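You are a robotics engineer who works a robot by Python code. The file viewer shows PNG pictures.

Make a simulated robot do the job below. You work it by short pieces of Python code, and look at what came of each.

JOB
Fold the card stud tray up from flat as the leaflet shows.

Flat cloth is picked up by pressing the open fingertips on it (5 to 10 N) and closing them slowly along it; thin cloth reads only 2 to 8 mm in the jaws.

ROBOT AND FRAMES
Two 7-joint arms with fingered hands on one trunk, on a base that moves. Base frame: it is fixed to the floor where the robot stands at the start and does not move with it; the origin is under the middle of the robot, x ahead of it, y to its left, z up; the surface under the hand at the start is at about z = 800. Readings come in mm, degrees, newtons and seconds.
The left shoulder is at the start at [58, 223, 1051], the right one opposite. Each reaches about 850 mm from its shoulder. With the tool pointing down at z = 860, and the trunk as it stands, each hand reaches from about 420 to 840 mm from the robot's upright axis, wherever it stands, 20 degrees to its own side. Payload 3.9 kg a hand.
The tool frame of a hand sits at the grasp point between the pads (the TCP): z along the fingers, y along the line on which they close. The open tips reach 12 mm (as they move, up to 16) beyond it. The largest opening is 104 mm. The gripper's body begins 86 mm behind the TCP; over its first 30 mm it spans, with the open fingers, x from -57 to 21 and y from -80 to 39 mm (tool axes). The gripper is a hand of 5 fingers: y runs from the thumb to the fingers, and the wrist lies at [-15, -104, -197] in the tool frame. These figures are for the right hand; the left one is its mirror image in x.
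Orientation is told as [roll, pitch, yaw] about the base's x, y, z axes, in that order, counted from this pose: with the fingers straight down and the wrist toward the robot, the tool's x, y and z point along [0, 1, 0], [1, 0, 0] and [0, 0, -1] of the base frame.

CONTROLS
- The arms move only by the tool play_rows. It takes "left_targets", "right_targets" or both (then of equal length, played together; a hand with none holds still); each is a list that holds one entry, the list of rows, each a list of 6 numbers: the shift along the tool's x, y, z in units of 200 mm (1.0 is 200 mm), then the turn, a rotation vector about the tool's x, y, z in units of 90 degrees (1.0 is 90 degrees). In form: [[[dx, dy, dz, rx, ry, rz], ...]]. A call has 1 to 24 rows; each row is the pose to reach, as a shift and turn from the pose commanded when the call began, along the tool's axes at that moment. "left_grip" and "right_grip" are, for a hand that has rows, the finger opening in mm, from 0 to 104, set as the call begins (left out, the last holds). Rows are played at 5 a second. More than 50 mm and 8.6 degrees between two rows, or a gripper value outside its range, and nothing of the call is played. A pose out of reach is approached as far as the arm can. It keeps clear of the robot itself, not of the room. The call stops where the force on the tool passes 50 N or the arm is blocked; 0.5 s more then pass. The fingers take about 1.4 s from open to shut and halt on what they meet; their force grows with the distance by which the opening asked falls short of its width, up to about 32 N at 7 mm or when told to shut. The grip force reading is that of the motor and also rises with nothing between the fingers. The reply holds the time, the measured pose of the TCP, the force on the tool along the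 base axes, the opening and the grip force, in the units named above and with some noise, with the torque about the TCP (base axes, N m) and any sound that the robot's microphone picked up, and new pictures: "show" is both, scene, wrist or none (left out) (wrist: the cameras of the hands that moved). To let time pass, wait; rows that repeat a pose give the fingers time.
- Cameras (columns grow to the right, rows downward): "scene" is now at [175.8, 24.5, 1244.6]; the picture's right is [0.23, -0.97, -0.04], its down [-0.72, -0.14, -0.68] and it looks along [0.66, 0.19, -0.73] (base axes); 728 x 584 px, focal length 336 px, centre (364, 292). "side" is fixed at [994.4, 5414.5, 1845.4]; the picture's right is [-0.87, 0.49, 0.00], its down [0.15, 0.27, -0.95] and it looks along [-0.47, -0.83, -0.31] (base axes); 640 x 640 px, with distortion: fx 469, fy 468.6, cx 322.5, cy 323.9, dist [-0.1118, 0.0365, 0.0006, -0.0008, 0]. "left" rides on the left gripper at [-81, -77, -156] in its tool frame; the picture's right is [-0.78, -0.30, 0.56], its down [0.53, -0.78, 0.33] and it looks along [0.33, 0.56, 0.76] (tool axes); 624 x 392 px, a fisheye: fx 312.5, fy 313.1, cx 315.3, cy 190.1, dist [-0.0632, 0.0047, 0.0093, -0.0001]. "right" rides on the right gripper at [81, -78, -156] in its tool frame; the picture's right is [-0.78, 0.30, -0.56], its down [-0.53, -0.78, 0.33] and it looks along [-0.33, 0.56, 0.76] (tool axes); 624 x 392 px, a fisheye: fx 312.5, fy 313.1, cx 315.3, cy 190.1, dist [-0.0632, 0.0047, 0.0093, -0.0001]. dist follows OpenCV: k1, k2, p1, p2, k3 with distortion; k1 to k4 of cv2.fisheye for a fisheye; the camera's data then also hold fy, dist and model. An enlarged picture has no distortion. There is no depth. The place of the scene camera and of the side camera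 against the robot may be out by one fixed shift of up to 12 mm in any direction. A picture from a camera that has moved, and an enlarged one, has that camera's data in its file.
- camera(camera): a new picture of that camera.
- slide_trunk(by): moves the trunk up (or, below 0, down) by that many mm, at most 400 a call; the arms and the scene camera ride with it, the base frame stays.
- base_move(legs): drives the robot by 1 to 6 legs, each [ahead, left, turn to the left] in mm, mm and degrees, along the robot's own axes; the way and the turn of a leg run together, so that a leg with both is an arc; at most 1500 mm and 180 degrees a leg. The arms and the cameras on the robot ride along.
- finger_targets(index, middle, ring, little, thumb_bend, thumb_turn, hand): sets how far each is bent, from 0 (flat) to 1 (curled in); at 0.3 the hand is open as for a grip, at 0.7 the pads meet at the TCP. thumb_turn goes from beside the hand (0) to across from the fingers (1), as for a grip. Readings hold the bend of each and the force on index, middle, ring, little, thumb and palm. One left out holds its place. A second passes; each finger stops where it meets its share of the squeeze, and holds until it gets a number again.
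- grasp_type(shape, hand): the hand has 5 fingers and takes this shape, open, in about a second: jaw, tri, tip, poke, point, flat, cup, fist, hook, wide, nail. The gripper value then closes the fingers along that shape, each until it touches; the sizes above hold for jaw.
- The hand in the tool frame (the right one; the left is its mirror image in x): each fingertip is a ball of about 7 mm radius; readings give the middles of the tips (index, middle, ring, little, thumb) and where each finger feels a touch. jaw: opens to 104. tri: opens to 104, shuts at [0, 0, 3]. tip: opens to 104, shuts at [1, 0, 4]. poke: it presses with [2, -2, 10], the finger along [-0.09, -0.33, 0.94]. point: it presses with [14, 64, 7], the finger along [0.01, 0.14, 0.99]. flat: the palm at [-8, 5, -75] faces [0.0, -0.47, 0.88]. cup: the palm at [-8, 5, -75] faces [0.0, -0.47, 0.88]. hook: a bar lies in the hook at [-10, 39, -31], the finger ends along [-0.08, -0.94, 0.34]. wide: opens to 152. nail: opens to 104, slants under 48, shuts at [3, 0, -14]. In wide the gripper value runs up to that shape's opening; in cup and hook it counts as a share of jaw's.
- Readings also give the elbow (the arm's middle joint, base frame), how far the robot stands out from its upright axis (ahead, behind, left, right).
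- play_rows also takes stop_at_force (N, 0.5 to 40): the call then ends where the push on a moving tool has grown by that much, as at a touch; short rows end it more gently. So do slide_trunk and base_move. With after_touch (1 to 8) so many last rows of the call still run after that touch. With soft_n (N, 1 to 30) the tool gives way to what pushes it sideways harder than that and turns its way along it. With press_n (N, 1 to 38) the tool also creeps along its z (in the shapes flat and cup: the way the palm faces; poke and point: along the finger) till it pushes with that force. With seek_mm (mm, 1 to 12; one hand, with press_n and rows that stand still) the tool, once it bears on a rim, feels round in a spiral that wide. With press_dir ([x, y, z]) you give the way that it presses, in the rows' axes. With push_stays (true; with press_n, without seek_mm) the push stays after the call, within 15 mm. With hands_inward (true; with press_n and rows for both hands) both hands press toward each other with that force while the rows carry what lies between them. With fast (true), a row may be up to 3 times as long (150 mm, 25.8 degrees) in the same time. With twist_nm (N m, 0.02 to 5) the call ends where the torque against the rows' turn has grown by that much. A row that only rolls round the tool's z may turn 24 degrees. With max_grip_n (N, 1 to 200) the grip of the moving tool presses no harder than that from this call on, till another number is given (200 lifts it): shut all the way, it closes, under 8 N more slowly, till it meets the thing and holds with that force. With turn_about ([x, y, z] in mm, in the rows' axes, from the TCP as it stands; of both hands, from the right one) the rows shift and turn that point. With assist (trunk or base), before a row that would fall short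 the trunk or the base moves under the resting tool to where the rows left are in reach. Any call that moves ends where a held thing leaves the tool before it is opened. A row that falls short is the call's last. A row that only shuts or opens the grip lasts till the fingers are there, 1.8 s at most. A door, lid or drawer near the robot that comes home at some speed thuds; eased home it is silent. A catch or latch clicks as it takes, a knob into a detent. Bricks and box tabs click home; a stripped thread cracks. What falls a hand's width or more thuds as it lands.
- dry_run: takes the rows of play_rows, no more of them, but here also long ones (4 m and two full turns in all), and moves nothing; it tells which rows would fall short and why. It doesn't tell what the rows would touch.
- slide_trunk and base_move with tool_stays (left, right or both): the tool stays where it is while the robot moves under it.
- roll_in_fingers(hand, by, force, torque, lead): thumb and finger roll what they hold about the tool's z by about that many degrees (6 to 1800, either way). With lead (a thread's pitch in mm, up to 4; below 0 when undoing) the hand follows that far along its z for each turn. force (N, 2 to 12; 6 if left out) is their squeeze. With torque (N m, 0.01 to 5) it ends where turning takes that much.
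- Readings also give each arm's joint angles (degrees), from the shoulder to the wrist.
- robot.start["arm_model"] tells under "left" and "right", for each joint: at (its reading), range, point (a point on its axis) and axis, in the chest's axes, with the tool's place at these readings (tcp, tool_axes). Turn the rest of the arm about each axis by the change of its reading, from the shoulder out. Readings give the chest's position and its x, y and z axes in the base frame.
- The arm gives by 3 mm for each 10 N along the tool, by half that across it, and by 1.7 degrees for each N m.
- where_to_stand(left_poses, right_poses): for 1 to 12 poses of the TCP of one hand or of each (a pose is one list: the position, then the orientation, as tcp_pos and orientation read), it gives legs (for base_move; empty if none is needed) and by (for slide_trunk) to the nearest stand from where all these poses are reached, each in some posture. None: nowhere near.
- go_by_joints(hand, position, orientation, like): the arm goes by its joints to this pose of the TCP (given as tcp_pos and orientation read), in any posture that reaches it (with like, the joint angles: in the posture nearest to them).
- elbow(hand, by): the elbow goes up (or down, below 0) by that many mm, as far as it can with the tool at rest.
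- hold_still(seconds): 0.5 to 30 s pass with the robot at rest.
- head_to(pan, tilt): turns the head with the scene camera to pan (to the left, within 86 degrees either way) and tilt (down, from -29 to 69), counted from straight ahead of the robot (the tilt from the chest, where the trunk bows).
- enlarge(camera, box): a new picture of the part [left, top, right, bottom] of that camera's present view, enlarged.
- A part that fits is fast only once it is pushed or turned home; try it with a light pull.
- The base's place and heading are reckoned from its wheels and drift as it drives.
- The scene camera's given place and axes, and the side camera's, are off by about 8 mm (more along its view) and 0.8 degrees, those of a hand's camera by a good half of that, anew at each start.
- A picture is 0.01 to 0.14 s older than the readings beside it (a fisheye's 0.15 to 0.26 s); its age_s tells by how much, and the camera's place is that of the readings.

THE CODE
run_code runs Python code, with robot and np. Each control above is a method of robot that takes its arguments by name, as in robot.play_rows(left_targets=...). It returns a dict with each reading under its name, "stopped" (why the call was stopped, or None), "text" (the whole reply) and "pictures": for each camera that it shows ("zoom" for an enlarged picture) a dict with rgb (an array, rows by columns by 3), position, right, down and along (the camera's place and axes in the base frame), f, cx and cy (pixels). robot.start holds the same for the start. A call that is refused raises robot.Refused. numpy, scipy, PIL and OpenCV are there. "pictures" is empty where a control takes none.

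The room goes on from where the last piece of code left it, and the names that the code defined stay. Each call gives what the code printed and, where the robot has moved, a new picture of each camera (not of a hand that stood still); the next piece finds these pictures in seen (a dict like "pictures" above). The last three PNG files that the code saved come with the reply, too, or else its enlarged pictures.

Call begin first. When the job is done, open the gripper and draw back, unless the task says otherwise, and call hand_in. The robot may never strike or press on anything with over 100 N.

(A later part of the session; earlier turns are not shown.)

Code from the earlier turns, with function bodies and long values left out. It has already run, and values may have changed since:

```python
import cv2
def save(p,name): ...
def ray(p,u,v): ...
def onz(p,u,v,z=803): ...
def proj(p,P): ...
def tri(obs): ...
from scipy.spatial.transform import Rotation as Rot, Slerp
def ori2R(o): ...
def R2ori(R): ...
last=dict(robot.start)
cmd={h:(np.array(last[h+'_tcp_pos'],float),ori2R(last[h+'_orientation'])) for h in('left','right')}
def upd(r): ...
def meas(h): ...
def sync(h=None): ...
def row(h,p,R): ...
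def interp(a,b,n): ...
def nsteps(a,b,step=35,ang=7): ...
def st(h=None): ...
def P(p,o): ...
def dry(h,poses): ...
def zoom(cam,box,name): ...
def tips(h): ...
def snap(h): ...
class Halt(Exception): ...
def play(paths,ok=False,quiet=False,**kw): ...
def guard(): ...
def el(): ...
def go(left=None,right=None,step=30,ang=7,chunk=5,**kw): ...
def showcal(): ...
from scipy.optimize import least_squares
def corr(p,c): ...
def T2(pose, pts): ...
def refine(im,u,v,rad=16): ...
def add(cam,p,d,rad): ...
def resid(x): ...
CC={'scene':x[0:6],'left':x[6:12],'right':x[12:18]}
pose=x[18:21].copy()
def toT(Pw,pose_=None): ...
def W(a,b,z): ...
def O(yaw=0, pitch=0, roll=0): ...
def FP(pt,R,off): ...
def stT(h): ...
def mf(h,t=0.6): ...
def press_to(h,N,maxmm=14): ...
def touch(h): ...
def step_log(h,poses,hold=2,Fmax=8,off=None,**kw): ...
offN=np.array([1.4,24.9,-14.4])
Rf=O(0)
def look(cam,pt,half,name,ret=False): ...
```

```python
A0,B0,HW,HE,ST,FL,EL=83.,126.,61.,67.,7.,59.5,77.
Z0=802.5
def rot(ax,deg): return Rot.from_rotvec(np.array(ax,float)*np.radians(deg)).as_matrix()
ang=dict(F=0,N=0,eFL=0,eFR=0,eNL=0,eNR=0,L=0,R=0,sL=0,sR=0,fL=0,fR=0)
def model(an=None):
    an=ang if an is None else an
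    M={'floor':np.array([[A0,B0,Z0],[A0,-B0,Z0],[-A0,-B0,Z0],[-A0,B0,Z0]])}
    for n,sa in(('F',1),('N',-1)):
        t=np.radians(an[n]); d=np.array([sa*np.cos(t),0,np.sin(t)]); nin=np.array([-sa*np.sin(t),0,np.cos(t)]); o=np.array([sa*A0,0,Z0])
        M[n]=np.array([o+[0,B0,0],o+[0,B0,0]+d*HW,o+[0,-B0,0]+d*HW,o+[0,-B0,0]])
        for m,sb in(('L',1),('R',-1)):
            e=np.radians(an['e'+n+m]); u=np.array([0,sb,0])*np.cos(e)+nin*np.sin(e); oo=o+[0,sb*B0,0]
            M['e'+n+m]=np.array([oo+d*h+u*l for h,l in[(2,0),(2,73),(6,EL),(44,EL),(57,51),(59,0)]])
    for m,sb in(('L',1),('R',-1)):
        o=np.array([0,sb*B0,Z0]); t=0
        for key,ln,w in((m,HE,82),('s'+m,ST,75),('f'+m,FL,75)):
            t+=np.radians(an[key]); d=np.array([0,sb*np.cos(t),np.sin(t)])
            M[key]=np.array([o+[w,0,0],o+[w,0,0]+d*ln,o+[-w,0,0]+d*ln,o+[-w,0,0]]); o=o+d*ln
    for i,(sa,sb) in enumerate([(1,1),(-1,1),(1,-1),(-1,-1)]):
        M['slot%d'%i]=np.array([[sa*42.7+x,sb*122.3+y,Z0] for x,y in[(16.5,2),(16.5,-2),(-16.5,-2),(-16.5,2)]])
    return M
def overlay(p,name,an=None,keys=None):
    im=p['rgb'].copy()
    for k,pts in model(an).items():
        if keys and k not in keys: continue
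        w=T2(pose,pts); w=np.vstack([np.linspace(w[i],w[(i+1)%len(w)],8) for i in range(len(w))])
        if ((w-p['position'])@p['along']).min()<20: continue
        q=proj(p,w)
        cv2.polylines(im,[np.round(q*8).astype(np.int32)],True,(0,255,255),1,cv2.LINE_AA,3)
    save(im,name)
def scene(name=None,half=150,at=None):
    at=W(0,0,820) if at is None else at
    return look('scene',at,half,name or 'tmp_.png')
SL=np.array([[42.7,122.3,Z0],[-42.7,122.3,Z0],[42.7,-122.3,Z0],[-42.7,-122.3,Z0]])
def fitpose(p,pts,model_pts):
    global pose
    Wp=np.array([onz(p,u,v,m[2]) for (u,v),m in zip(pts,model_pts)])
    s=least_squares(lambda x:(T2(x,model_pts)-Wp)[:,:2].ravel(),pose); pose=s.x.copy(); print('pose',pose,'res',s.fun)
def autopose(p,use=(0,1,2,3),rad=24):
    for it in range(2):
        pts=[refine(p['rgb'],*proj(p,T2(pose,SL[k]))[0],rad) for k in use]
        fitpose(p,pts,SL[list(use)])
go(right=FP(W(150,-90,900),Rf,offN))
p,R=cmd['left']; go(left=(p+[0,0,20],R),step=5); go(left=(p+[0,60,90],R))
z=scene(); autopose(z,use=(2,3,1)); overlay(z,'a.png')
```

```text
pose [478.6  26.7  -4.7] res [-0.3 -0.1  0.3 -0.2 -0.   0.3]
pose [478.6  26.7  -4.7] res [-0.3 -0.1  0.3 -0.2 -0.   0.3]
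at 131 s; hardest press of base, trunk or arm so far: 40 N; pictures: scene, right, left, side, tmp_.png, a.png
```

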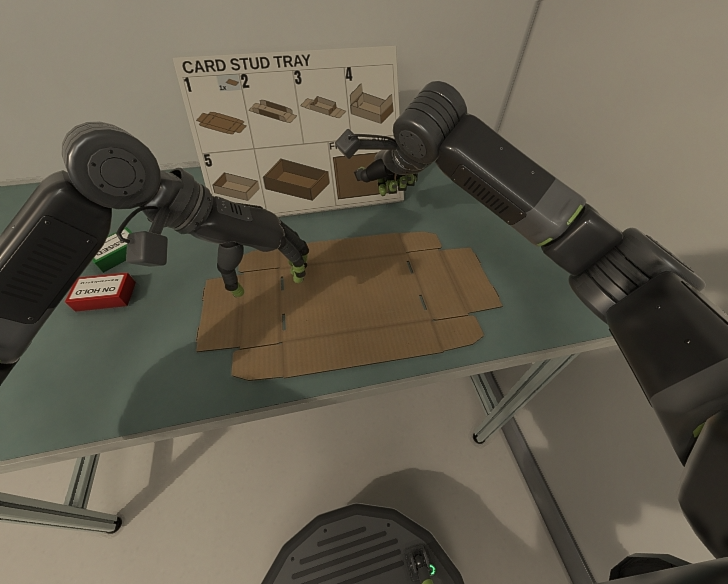

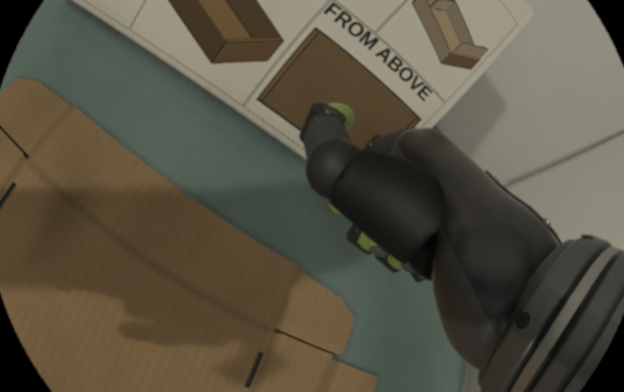

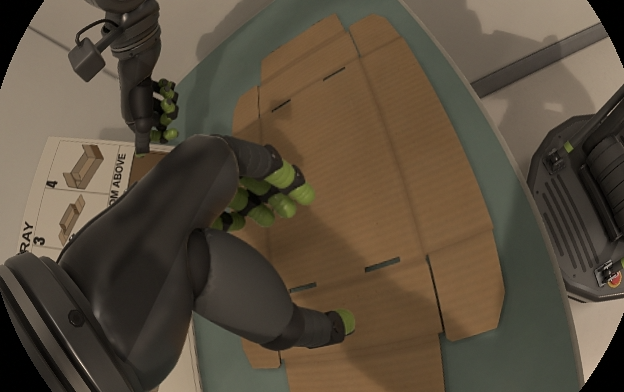

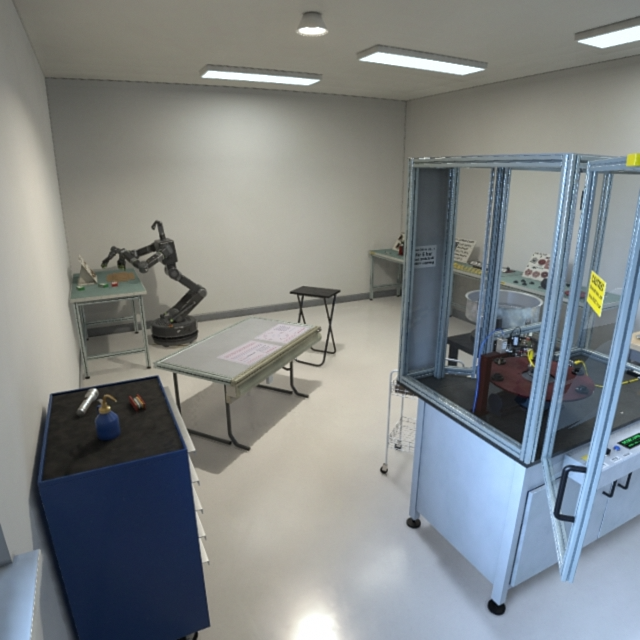

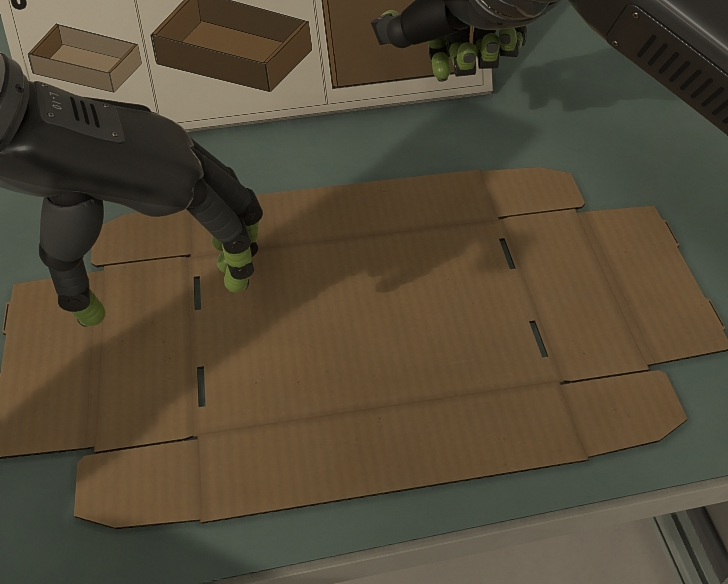

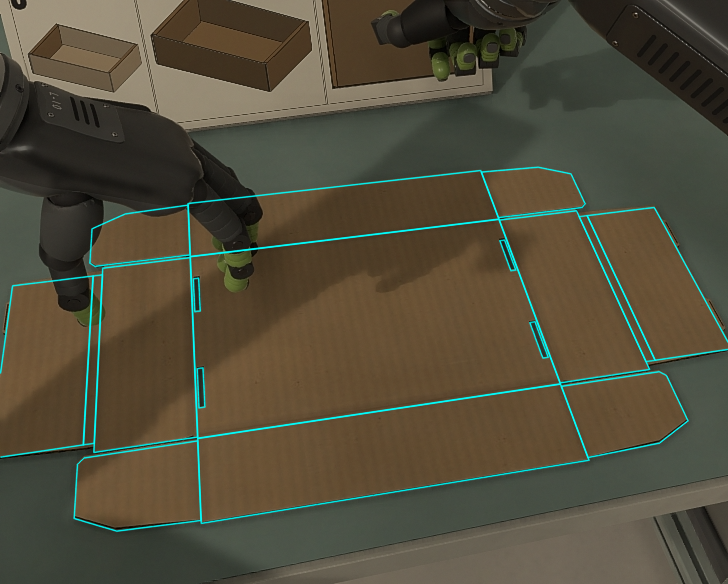

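```python
go(right=FP(W(150,-130,900),Rf,offN))
go(left=(W(-50,35,880),O(-85)))
go(left=(W(-50,35,824),O(-85)),step=20)
go(left=(W(-50,35,808),O(-85)),step=2,stop_at_force=3)
r=play({'left':[cmd['left']]*15},press_n=22,push_stays=True); st('left'); print(toT(tips('left')))
print(mf('left',1),last['left_finger forces']); el()
Rf=O(0)
go(right=FP(W(156,-5,850),Rf,offN),chunk=3); el()
go(right=FP(W(156,-5,814),Rf,offN),step=10); stT('right')
print(mf('left',1),last['left_finger forces'])
```

```text
STOPPED: stopped in row 8 (left hand): the force on the tool changed by as much as was asked; the commanded pose now lies on the row's line
L p [431.2  63.2 814.2] o [  0.6  -0.3 -89.7] F [-2.8  3.9 22.3] ff [0.2, 12.9, 0.0, 0.1, 8.9, 0.0] op 71.1 err [0. 0. 0.]
[[-52.5  -9.8 810.3]
 [-34.9  -7.7 810.4]
 [-19.1  -8.2 813.8]
 [ -4.4  -7.5 828.1]
 [-53.9  75.2 811.2]]
[-2.8  3.9 21.7] [0.0, 11.9, 0.1, 0.0, 10.3, 0.0]
elbows [288.8, 412.6, 921.7] [247.7, -288.3, 986.2] rightmost -361 chest [-26.0, 138.5, 1100.7]
elbows [287.0, 410.9, 924.1] [290.5, -199.7, 955.3] rightmost -273 chest [-26.5, 139.4, 1102.4]
R tcpT [128.7  -6.6 800.9] idx [154.2  -4.7 815.1] F [-0.8 -0.1  0.5] ff [0.0, 0.1, 0.0, 0.0, 0.1, 0.0] err [-2.4  0.   1.3]
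[-2.8  2.8 21.5] [0.0, 12.6, 0.0, 0.0, 9.4, 0.0]
at 146 s; hardest press of base, trunk or arm so far: 40 N; pictures: scene, right, left, side
```

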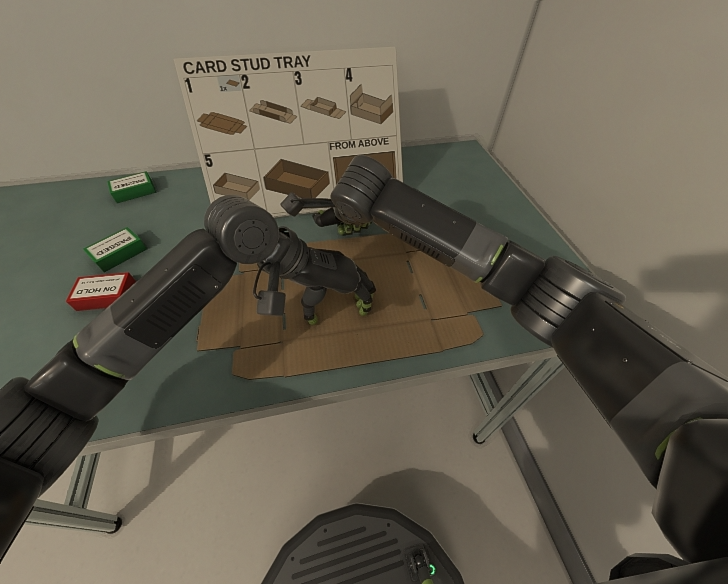

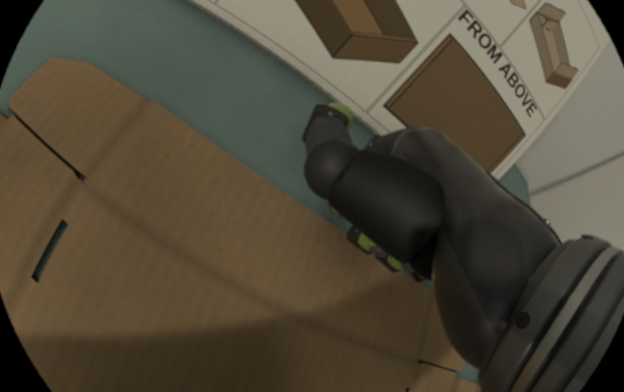

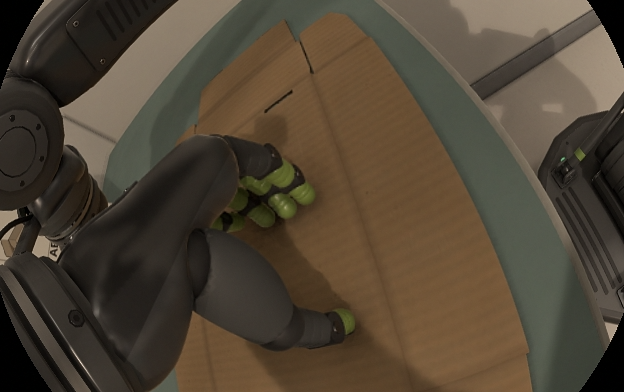

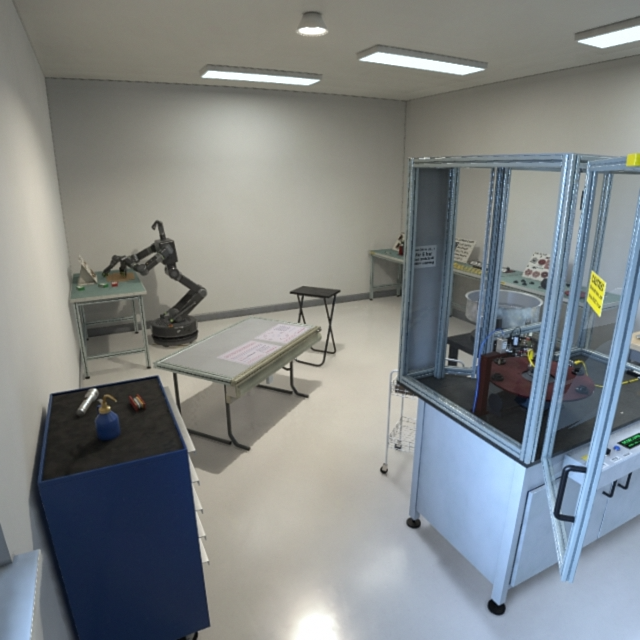

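```python
def toTv(F):
    c,s=np.cos(np.radians(pose[2])),np.sin(np.radians(pose[2])); return np.array([c*F[0]+s*F[1],-s*F[0]+c*F[1],F[2]])
def step_log(h,poses,hold=2,Fmax=8,**kw):
    o='left' if h=='right' else 'right'
    for q in poses:
        r=play({h:[q]*(hold+1)},**kw)
        F=np.array(r.get(h+'_mean force',r[h+'_contact_force'])); Fo=np.array(r.get(o+'_mean force',r[o+'_contact_force']))
        print('idx',toT(tips(h)[0]),'F',toTv(F),'ff',last[h+'_finger forces'][:5],'t',[t for t in (r.get(h+'_touch') or []) if t],'| other',toTv(Fo))
        if np.linalg.norm(F)>Fmax: print('Fmax'); return False
    return True
step_log('right',[FP(W(156,-5,z),Rf,offN) for z in np.arange(810,802,-1.0)],Fmax=2)
zc=cmd['right'][0][2]+14.4; print(zc)
step_log('right',[FP(W(a,-5,zc),Rf,offN) for a in np.arange(153,138,-1.5)],Fmax=9)
z=look('scene',tips('right')[0],50,'a.png')
```

```text
idx [153.7  -4.1 812.2] F [-0.3  0.   0.3] ff [0.0, 0.0, 0.0, 0.0, 0.1] t [] | other [-3.1  3.  21.5]
idx [154.4  -3.2 810.6] F [ 0.3  0.2 -0.3] ff [0.1, 0.1, 0.0, 0.0, 0.0] t [] | other [-3.1  3.  21.4]
idx [155.3  -3.7 809.1] F [-0.  -0.2  0.2] ff [0.0, 0.0, 0.0, 0.1, 0.0] t [] | other [-2.6  1.9 22.1]
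idx [152.6  -6.4 809.1] F [-0.4 -0.2  0.2] ff [0.0, 0.0, 0.0, 0.1, 0.0] t [] | other [-2.6  2.2 21.5]
idx [154.   -4.6 808.3] F [-0.1 -0.1  0.6] ff [0.9, 0.1, 0.0, 0.0, 0.0] t [[5.5, 21.1, -5.8]] | other [-3.   2.4 21.6]
idx [154.1  -4.6 808.3] F [-0.1 -0.4  0.7] ff [0.9, 0.1, 0.1, 0.0, 0.0] t [[5.4, 21.0, -6.0]] | other [-2.8  1.7 22.2]
idx [153.1  -4.6 807.6] F [ 0.3 -0.6  3.5] ff [3.3, 0.1, 0.0, 0.0, 0.1] t [[5.1, 22.1, -7.1]] | other [-2.6  2.3 21.7]
Fmax
804.0
idx [154.5  -4.6 808.1] F [ 1.3 -0.5  3.1] ff [2.9, 0.0, 0.1, 0.0, 0.0] t [[4.7, 21.8, -7.5]] | other [-2.5  2.5 21. ]
idx [151.3  -4.7 808. ] F [2.  0.8 3. ] ff [2.9, 0.0, 0.0, 0.1, 0.1] t [[4.7, 22.2, -6.8]] | other [-2.4  2.4 21.4]
idx [149.4  -4.6 806.5] F [ 2.6 -0.7  3.6] ff [4.3, 0.0, 0.0, 0.1, 0.0] t [[3.7, 22.0, -7.9]] | other [-3.   2.8 21.2]
idx [149.5  -5.5 806.5] F [3.1 1.  3.4] ff [5.0, 0.0, 0.0, 0.0, 0.0] t [[2.3, 23.0, -8.3]] | other [-2.   1.8 22.4]
idx [149.3  -4.3 808.2] F [4.4 1.  4.1] ff [6.1, 0.0, 0.0, 0.0, 0.0] t [[2.4, 24.1, -8.3]] | other [-3.1  2.  21.4]
idx [149.7  -5.2 806.7] F [5.7 0.8 4. ] ff [7.7, 0.0, 0.0, 0.0, 0.1] t [[2.3, 25.4, -8.2]] | other [-3.   2.2 21.6]
idx [151.6  -4.6 808.4] F [6.5 0.3 4.9] ff [8.1, 0.1, 0.0, 0.1, 0.0] t [[1.8, 26.2, -7.9]] | other [-3.4  1.7 21.9]
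idx [148.4  -4.7 807.6] F [7.5 0.9 4.4] ff [8.9, 0.0, 0.0, 0.0, 0.1] t [[1.1, 28.5, -7.2]] | other [-3.   2.1 21.4]
idx [148.9  -4.  807.2] F [8.5 1.3 4.4] ff [9.6, 0.0, 0.0, 0.0, 0.0] t [[-0.3, 29.2, -6.6]] | other [-3.4  2.1 21.9]
Fmax
at 161 s; hardest press of base, trunk or arm so far: 40 N; pictures: scene, right, side, a.png
```

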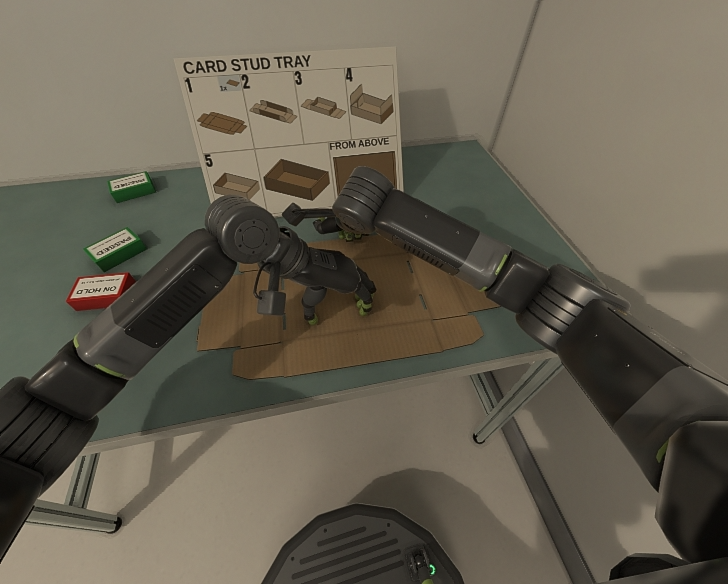

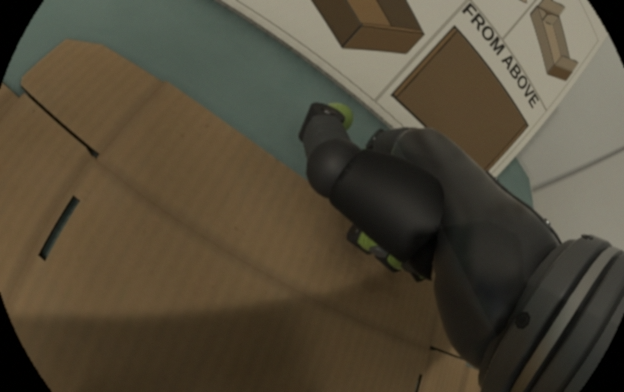

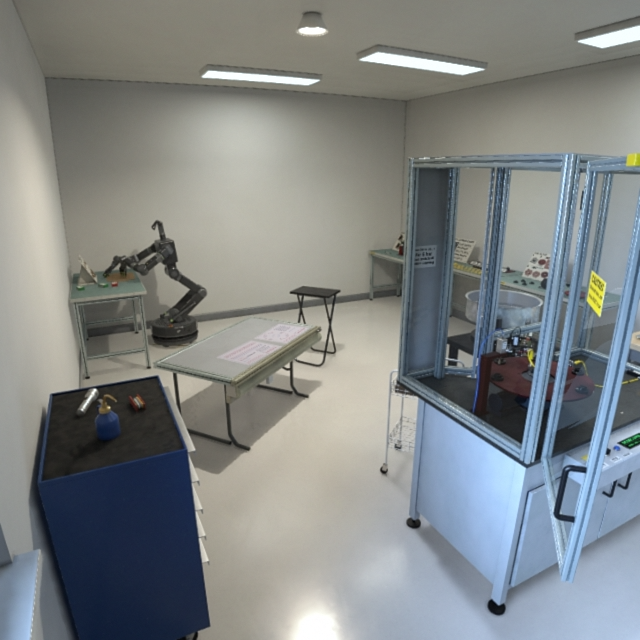

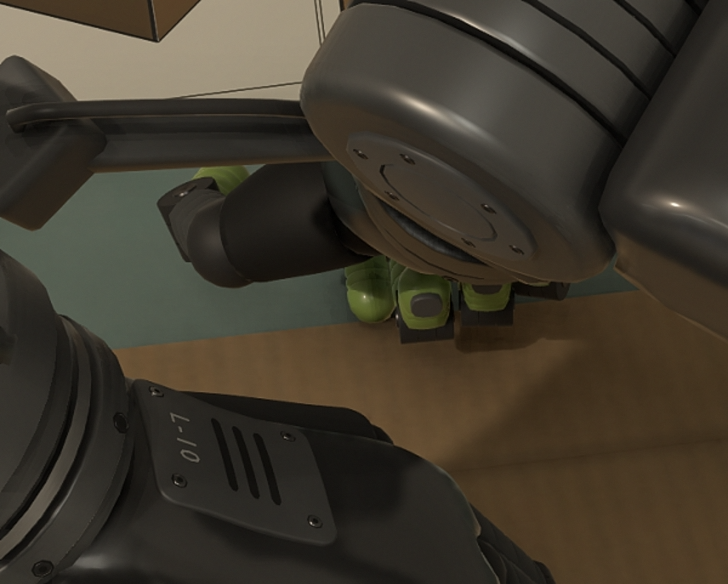

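```python
step_log('right',[FP(W(a,-5,z),Rf,offN) for a,z in [(141.5,806),(141.5,808),(141.5,810),(141.5,812),(141.2,815),(141,818),(140,822)]],Fmax=12)
z=look('scene',tips('right')[0],70,'a.png')
```

```text
idx [148.8  -3.9 807.5] F [8.4 1.5 3.5] ff [8.6, 0.0, 0.1, 0.0, 0.1] t [[0.0, 28.5, -7.6]] | other [-3.9  2.4 21.9]
idx [147.8  -5.3 808.4] F [6.9 1.2 0.8] ff [7.2, 0.0, 0.0, 0.0, 0.0] t [[-2.0, 29.4, -5.5]] | other [-3.6  2.2 22.2]
idx [149.7  -4.5 808.6] F [ 6.5  0.8 -0.2] ff [7.0, 0.1, 0.1, 0.0, 0.0] t [[-2.7, 28.9, -6.1]] | other [-4.   2.6 22.3]
idx [148.5  -4.6 810.1] F [ 6.8  1.6 -0.7] ff [7.3, 0.0, 0.1, 0.0, 0.0] t [[-3.2, 30.0, -5.8]] | other [-4.   1.8 22.4]
idx [149.5  -3.7 814.1] F [ 6.7  1.  -1.7] ff [6.6, 0.0, 0.0, 0.1, 0.0] t [[-2.4, 29.6, -5.4]] | other [-4.   2.4 22. ]
idx [148.   -5.4 816.7] F [ 6.5  0.7 -2. ] ff [6.6, 0.1, 0.0, 0.0, 0.0] t [[-4.1, 29.9, -4.7]] | other [-3.6  2.2 22.8]
idx [136.4  -4.3 824.8] F [ 0.2  0.1 -0.3] ff [0.0, 0.0, 0.1, 0.1, 0.1] t [] | other [-2.5  2.4 21.4]
at 167 s; hardest press of base, trunk or arm so far: 40 N; pictures: scene, right, side, a.png
```

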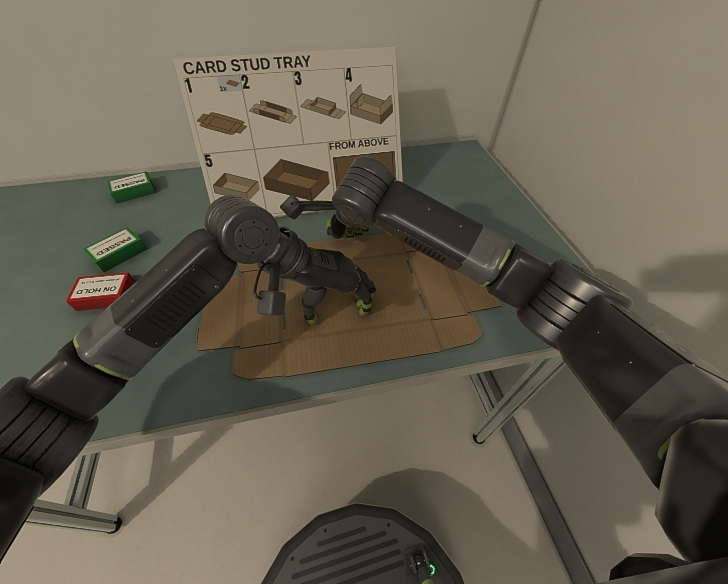

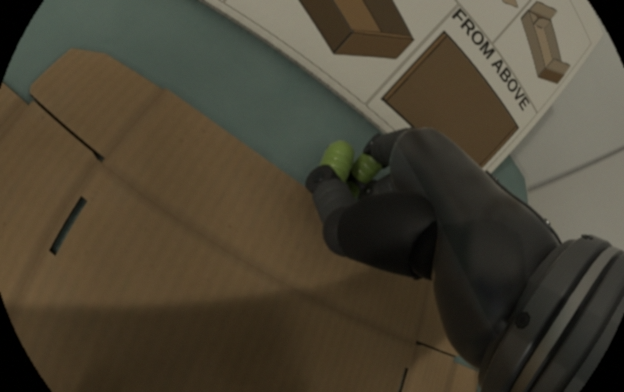

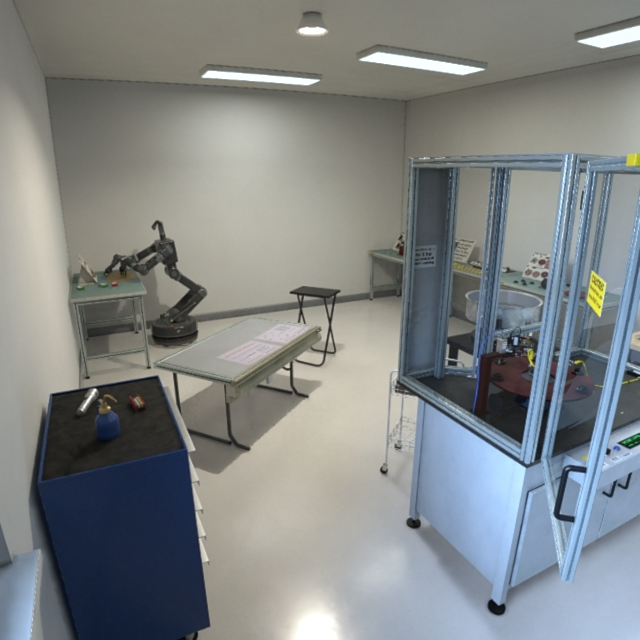

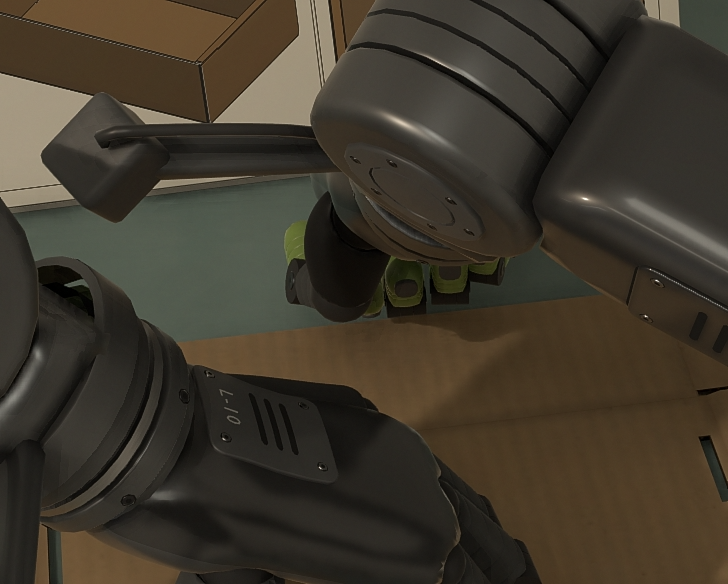

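```python
print(last['right_bend'],last['right_fingertips'],last['right_shape'],last['right_joint angles'])
go(right=FP(W(150,-40,860),Rf,offN))
print(last['right_bend'],last['right_fingertips'])
dry('right',[FP(W(155,-5,840),O(0,-15),offN),FP(W(155,-5,808),O(0,-20),offN),FP(W(145,-5,808),O(0,-30),offN)])
z=look('scene',W(110,-150,805),45,'a.png'); overlay(z,'b.png')
```

```text
[0.67, 0.93, 0.95, 0.96, 1.0, 0.81] [[2.5, 25.0, -14.1], [-9.3, -3.3, -46.6], [-25.5, -7.0, -55.2], [-36.1, -7.8, -62.5], [24.2, 35.9, -34.7]] fingers [63.8, 24.6, -56.4, 86.0, 29.3, -81.1, 51.9]
[0.67, 0.93, 0.95, 0.96, 1.0, 0.81] [[2.5, 25.0, -14.1], [-9.3, -3.3, -46.6], [-25.5, -7.0, -55.2], [-36.1, -7.8, -62.5], [24.2, 35.9, -34.7]]
every row is in reach
right fingertips at the last pose, as now bent (base frame): [[620.0, 11.0, 810.0], [610.0, 1.0, 853.0], [610.0, -15.0, 861.0], [612.0, -26.0, 868.0], [642.0, 31.0, 823.0]]
at 168 s; hardest press of base, trunk or arm so far: 40 N; pictures: scene, right, side, a.png, b.png
```

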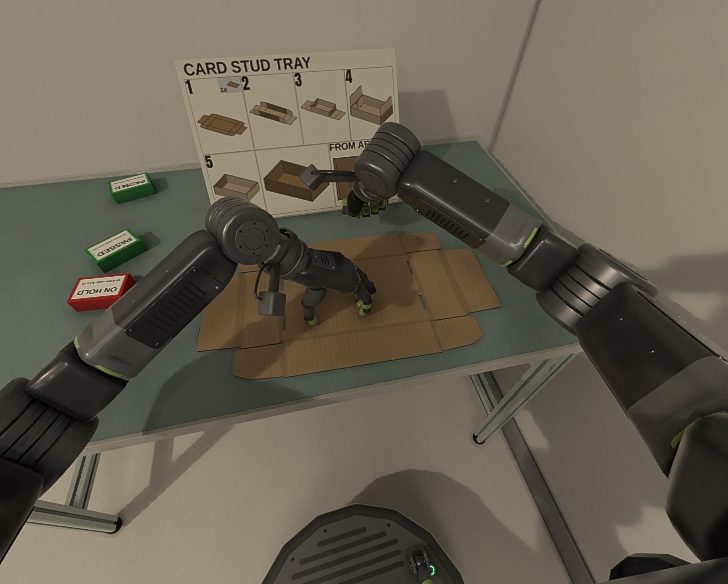

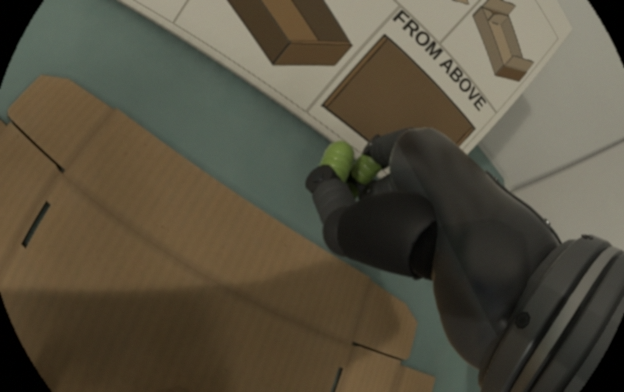

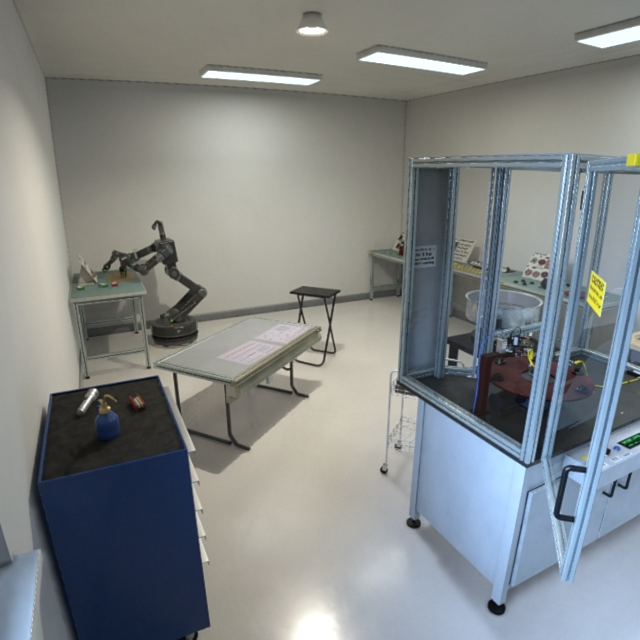

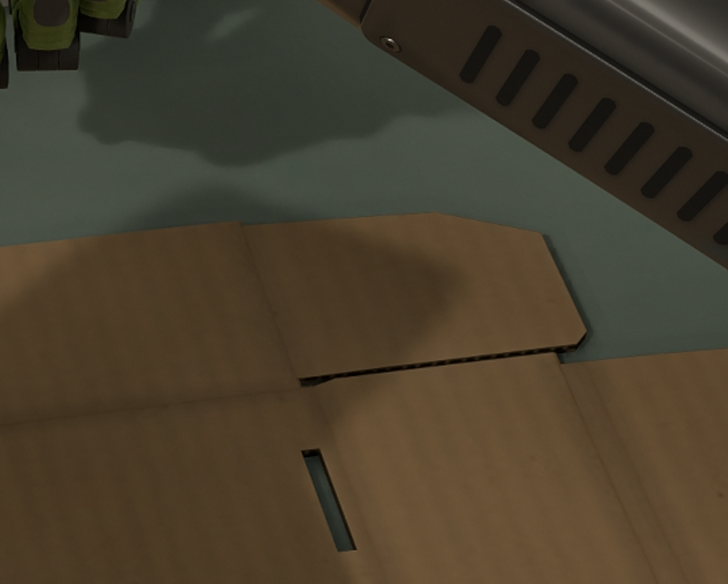

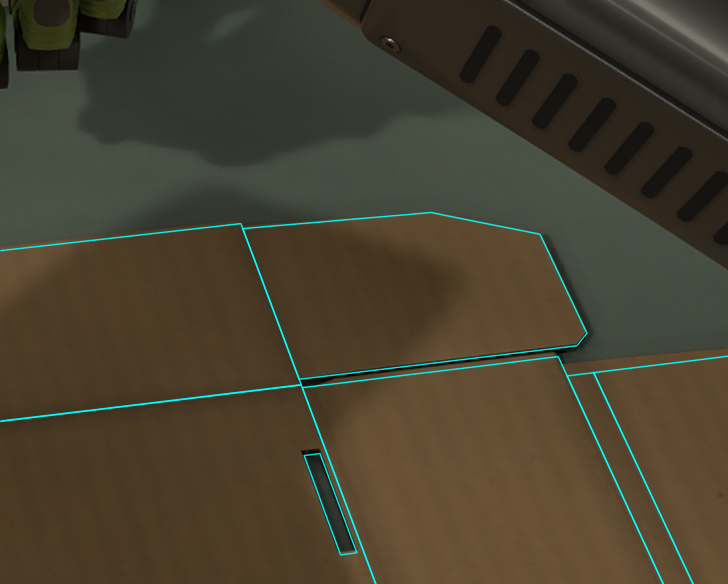

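```python
upd(robot.finger_targets(hand='right',thumb_bend=1.0,thumb_turn=0.05)); upd(robot.hold_still(seconds=0.7)); print(last['right_bend'],last['right_fingertips'])
Rf=O(0,-25)
go(right=FP(W(157,-10,850),Rf,offN),chunk=3); el()
go(right=FP(W(157,-10,816),Rf,offN),step=10); stT('right')
step_log('right',[FP(W(157,-10,z),Rf,offN) for z in np.arange(812,800,-1.0)],Fmax=2)
zc=(cmd['right'][0]+Rf@offN)[2]; print(zc)
step_log('right',[FP(W(a,-10,zc),Rf,offN) for a in np.arange(155,138,-1.5)],Fmax=7)
z=look('scene',tips('right')[0],50,'a.png')
```

```text
[0.67, 0.93, 0.95, 0.96, 1.0, 0.81] [[2.5, 25.0, -14.1], [-9.3, -3.3, -46.6], [-25.5, -7.0, -55.2], [-36.1, -7.8, -62.5], [24.2, 35.9, -34.7]]
elbows [288.2, 412.7, 925.0] [326.2, -138.8, 1010.7] rightmost -215 chest [-26.5, 139.7, 1102.3]
R tcpT [123.9  -9.9 814.3] idx [152.5  -7.4 816.6] F [ 0.8  0.1 -0.1] ff [0.0, 0.0, 0.1, 0.1, 0.1, 0.1] err [-4.3  1.9  0.8]
idx [154.1  -8.  812.8] F [-0.1 -0.3 -0.1] ff [0.1, 0.1, 0.1, 0.0, 0.1] t [] | other [-2.5  1.5 21.6]
idx [153.4  -8.3 811.4] F [-0.2  0.4  0.5] ff [0.0, 0.0, 0.1, 0.0, 0.0] t [] | other [-2.6  1.7 21.8]
idx [154.5  -8.  811.6] F [-0.2  0.  -0.3] ff [0.0, 0.1, 0.0, 0.1, 0.0] t [] | other [-2.5  1.5 22.5]
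idx [155.8  -8.7 809.8] F [ 0.1 -0.2 -0.3] ff [0.0, 0.0, 0.0, 0.0, 0.0] t [] | other [-2.9  2.  22.1]
idx [154.5  -9.7 809.3] F [0.1 0.3 0.3] ff [0.5, 0.1, 0.0, 0.0, 0.0] t [[0.5, 44.0, -12.0]] | other [-2.1  1.7 21.7]
idx [154.8  -9.  809.2] F [0.5 0.2 0.7] ff [1.1, 0.0, 0.0, 0.1, 0.0] t [[0.2, 43.3, -11.6]] | other [-3.3  1.7 21. ]
idx [154.7  -8.7 809.1] F [ 0.1 -0.4  2.5] ff [2.7, 0.0, 0.1, 0.0, 0.0] t [[0.7, 43.2, -11.7]] | other [-2.2  2.1 21.3]
Fmax
806.0
idx [152.2  -9.7 808.8] F [1.5 0.2 3.3] ff [3.4, 0.0, 0.0, 0.1, 0.1] t [[-0.3, 43.8, -11.9]] | other [-1.7  1.2 22. ]
idx [152.4  -9.1 808.2] F [ 1.8 -0.2  3.4] ff [3.3, 0.0, 0.0, 0.0, 0.0] t [[0.2, 44.6, -12.0]] | other [-1.6  1.4 21.4]
idx [150.7  -9.  808.6] F [1.6 0.4 2.7] ff [2.9, 0.0, 0.0, 0.1, 0.0] t [[0.2, 44.6, -12.2]] | other [-2.2  1.  21.3]
idx [148.4  -9.1 808.9] F [1.3 0.4 2.5] ff [2.9, 0.0, 0.1, 0.1, 0.1] t [[0.1, 44.4, -11.1]] | other [-2.7  1.8 20.7]
idx [148.2  -7.9 808.8] F [1.8 0.1 3. ] ff [3.2, 0.1, 0.0, 0.1, 0.0] t [[5.4, 25.7, -7.0]] | other [-2.3  1.5 21.1]
idx [144.7  -8.4 809. ] F [ 2.4 -0.1  2.8] ff [3.5, 0.0, 0.0, 0.1, 0.1] t [[4.7, 26.6, -7.0]] | other [-2.3  1.3 22.1]
idx [145.8  -7.9 810.5] F [ 3.6 -0.3  4.2] ff [5.3, 0.1, 0.0, 0.0, 0.1] t [[4.9, 27.3, -8.7]] | other [-3.   1.9 21.8]
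idx [144.5  -8.2 809. ] F [3.8 0.1 4.4] ff [5.7, 0.1, 0.1, 0.0, 0.0] t [[4.6, 28.8, -8.0]] | other [-3.1  1.1 21.6]
idx [141.7  -9.  809.9] F [ 2.1 -0.7  4.7] ff [4.1, 0.0, 0.1, 0.0, 0.1] t [[3.7, 29.1, -7.8]] | other [-1.9  1.9 21.5]
idx [139.3  -8.  810.5] F [ 1.2 -0.3  3. ] ff [3.5, 0.0, 0.0, 0.0, 0.0] t [[4.0, 29.6, -8.3]] | other [-2.1  1.7 21.2]
idx [136.8  -7.4 810.8] F [1.5 0.3 3.4] ff [3.2, 0.1, 0.0, 0.1, 0.0] t [[3.8, 29.4, -8.3]] | other [-1.9  1.6 21.7]
idx [136.4  -7.  809.6] F [1.3 0.5 3.2] ff [3.2, 0.1, 0.0, 0.0, 0.0] t [[2.6, 32.2, -8.9]] | other [-1.5  0.8 21.9]
at 187 s; hardest press of base, trunk or arm so far: 40 N; pictures: scene, right, side, a.png
```

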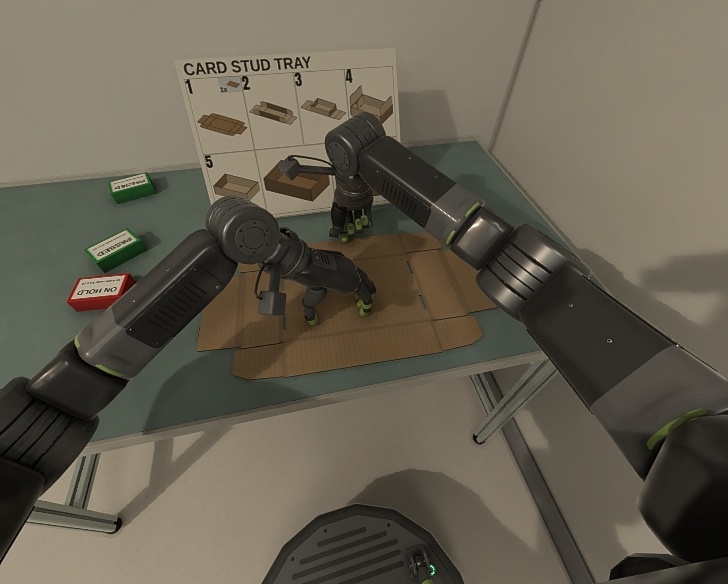

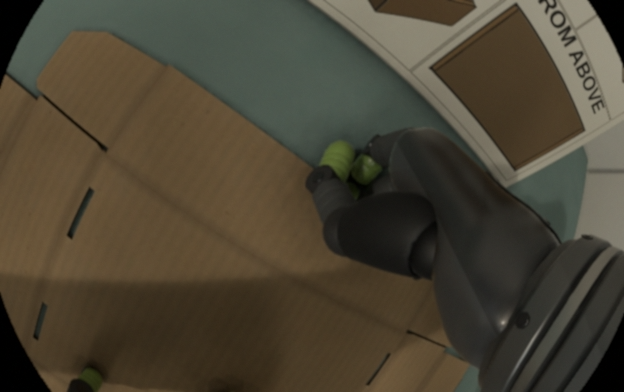

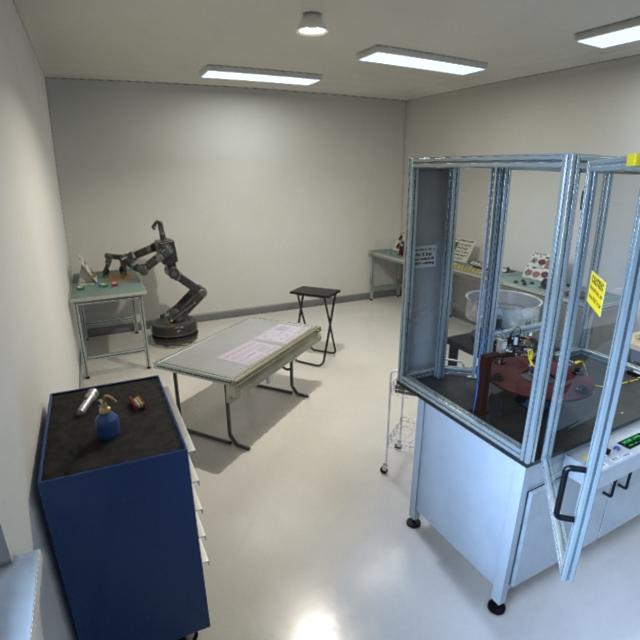

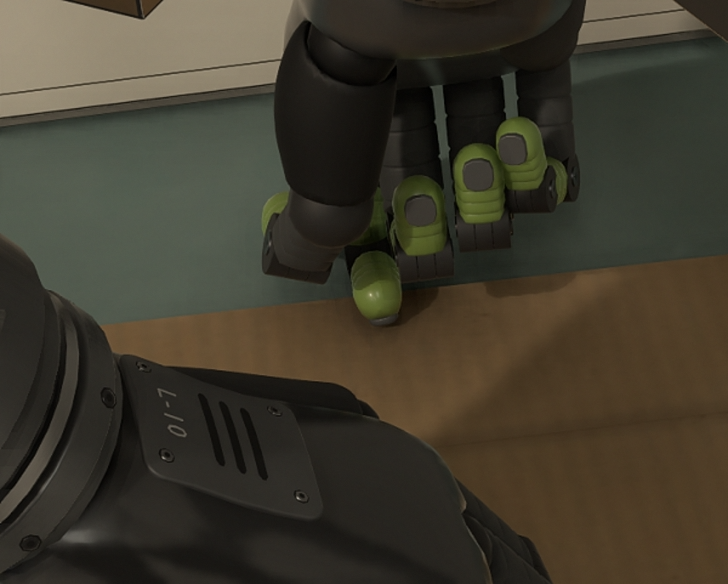

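```python
go(right=FP(W(138,-10,825),Rf,offN),step=8)
go(right=FP(W(145,-50,880),O(0,-10),offN))
def nailshape(h,g=36,tb=0.88):
    upd(robot.grasp_type(shape='nail',hand=h))
    play({h:[cmd[h]]*8},**{h+'_grip':g})
    upd(robot.finger_targets(hand=h,thumb_bend=0.4,thumb_turn=0.0)); upd(robot.hold_still(seconds=1.0))
    upd(robot.finger_targets(hand=h,thumb_bend=tb,thumb_turn=0.0)); upd(robot.hold_still(seconds=1.0))
    print(last[h+'_bend'],last[h+'_fingertips'])
nailshape('right')
Rf=O(0,-10)
go(right=FP(W(158,-15,850),Rf,offN),chunk=3); el()
go(right=FP(W(158,-15,816),Rf,offN),step=10); stT('right')
step_log('right',[FP(W(158,-15,z),Rf,offN) for z in np.arange(810,800,-1.0)],Fmax=2)
zc=(cmd['right'][0]+Rf@offN)[2]; print(zc)
step_log('right',[FP(W(a,-15,zc),Rf,offN) for a in np.arange(155,138,-1.5)],Fmax=8.5)
z=look('scene',tips('right')[0],50,'a.png')
```

```text
[0.67, 0.93, 0.95, 0.96, 0.93, 0.08] [[2.0, 24.5, -13.8], [-9.3, -3.3, -46.6], [-24.0, -6.8, -55.6], [-36.5, -8.0, -61.5], [61.7, 37.0, -53.1]]
elbows [287.9, 409.1, 924.9] [303.9, -182.9, 978.1] rightmost -262 chest [-25.7, 139.4, 1100.1]
R tcpT [127.9 -16.8 807.5] idx [154.4 -14.9 816.9] F [ 0.4 -0.6  0. ] ff [0.0, 0.1, 0.1, 0.1, 0.1, 0.0] err [-3.1 -0.1  1.4]
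idx [154.  -14.7 811.6] F [ 0.3 -0.2  0.1] ff [0.0, 0.1, 0.0, 0.1, 0.1] t [] | other [-1.5  1.3 21.9]
idx [154.9 -14.9 812.1] F [-0.5 -0.4  0.1] ff [0.0, 0.1, 0.1, 0.0, 0.0] t [] | other [-1.6  1.3 21.9]
idx [156.2 -15.2 810.7] F [-0.  -0.1  0.1] ff [0.1, 0.0, 0.0, 0.0, 0.0] t [] | other [-1.7  1.  21.3]
idx [154.5 -13.7 809. ] F [-0.1  0.4  0.4] ff [0.1, 0.0, 0.0, 0.1, 0.0] t [] | other [-2.1  1.6 21.5]
idx [155.9 -14.8 808.5] F [-0.2 -0.2 -0.4] ff [0.0, 0.0, 0.0, 0.0, 0.1] t [] | other [-2.   1.6 21.9]
idx [155.6 -14.3 808.1] F [-0.1  0.2 -0.1] ff [0.9, 0.0, 0.0, 0.1, 0.0] t [[4.9, 29.8, -7.2]] | other [-2.2  1.7 21.4]
idx [154.4 -14.7 805.8] F [ 0.4 -0.1  2.4] ff [2.7, 0.0, 0.0, 0.0, 0.1] t [[4.4, 29.3, -7.5]] | other [-1.7  1.2 21.6]
Fmax
804.0
idx [153.3 -14.1 806.9] F [2.3 0.2 3.5] ff [3.3, 0.1, 0.0, 0.0, 0.0] t [[5.1, 30.3, -8.1]] | other [-1.7  1.3 21.6]
idx [151.2 -13.3 807.6] F [ 1.7 -0.4  2.8] ff [3.0, 0.1, 0.0, 0.0, 0.0] t [[4.6, 30.4, -6.8]] | other [-1.6  1.1 21.1]
idx [150.  -14.2 806.5] F [1.1 0.5 2.7] ff [2.8, 0.1, 0.0, 0.0, 0.1] t [[5.4, 30.4, -7.2]] | other [-1.3  1.6 21.1]
idx [151.3 -13.  807.4] F [2.9 1.  2.9] ff [4.5, 0.0, 0.1, 0.0, 0.1] t [[2.0, 25.8, -8.1]] | other [-1.9  1.  21.8]
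idx [150.1 -13.4 807.3] F [3.9 1.1 2.7] ff [5.0, 0.0, 0.0, 0.0, 0.1] t [[0.1, 24.4, -7.8]] | other [-2.   0.8 21.8]
idx [149.5 -15.2 804.4] F [5.5 1.  3.7] ff [6.6, 0.0, 0.1, 0.0, 0.0] t [[-0.1, 24.3, -8.7]] | other [-2.2  1.2 22.1]
idx [149.6 -13.8 806.7] F [6.8 1.4 3.3] ff [7.8, 0.1, 0.1, 0.0, 0.1] t [[-1.4, 25.3, -6.8]] | other [-2.5  1.1 21.9]
idx [150.6 -14.5 807.7] F [7.8 1.3 4.5] ff [9.4, 0.0, 0.0, 0.1, 0.1] t [[0.3, 26.7, -6.3]] | other [-1.5  1.3 22.1]
Fmax
at 212 s; hardest press of base, trunk or arm so far: 40 N; pictures: scene, right, side, a.png
```

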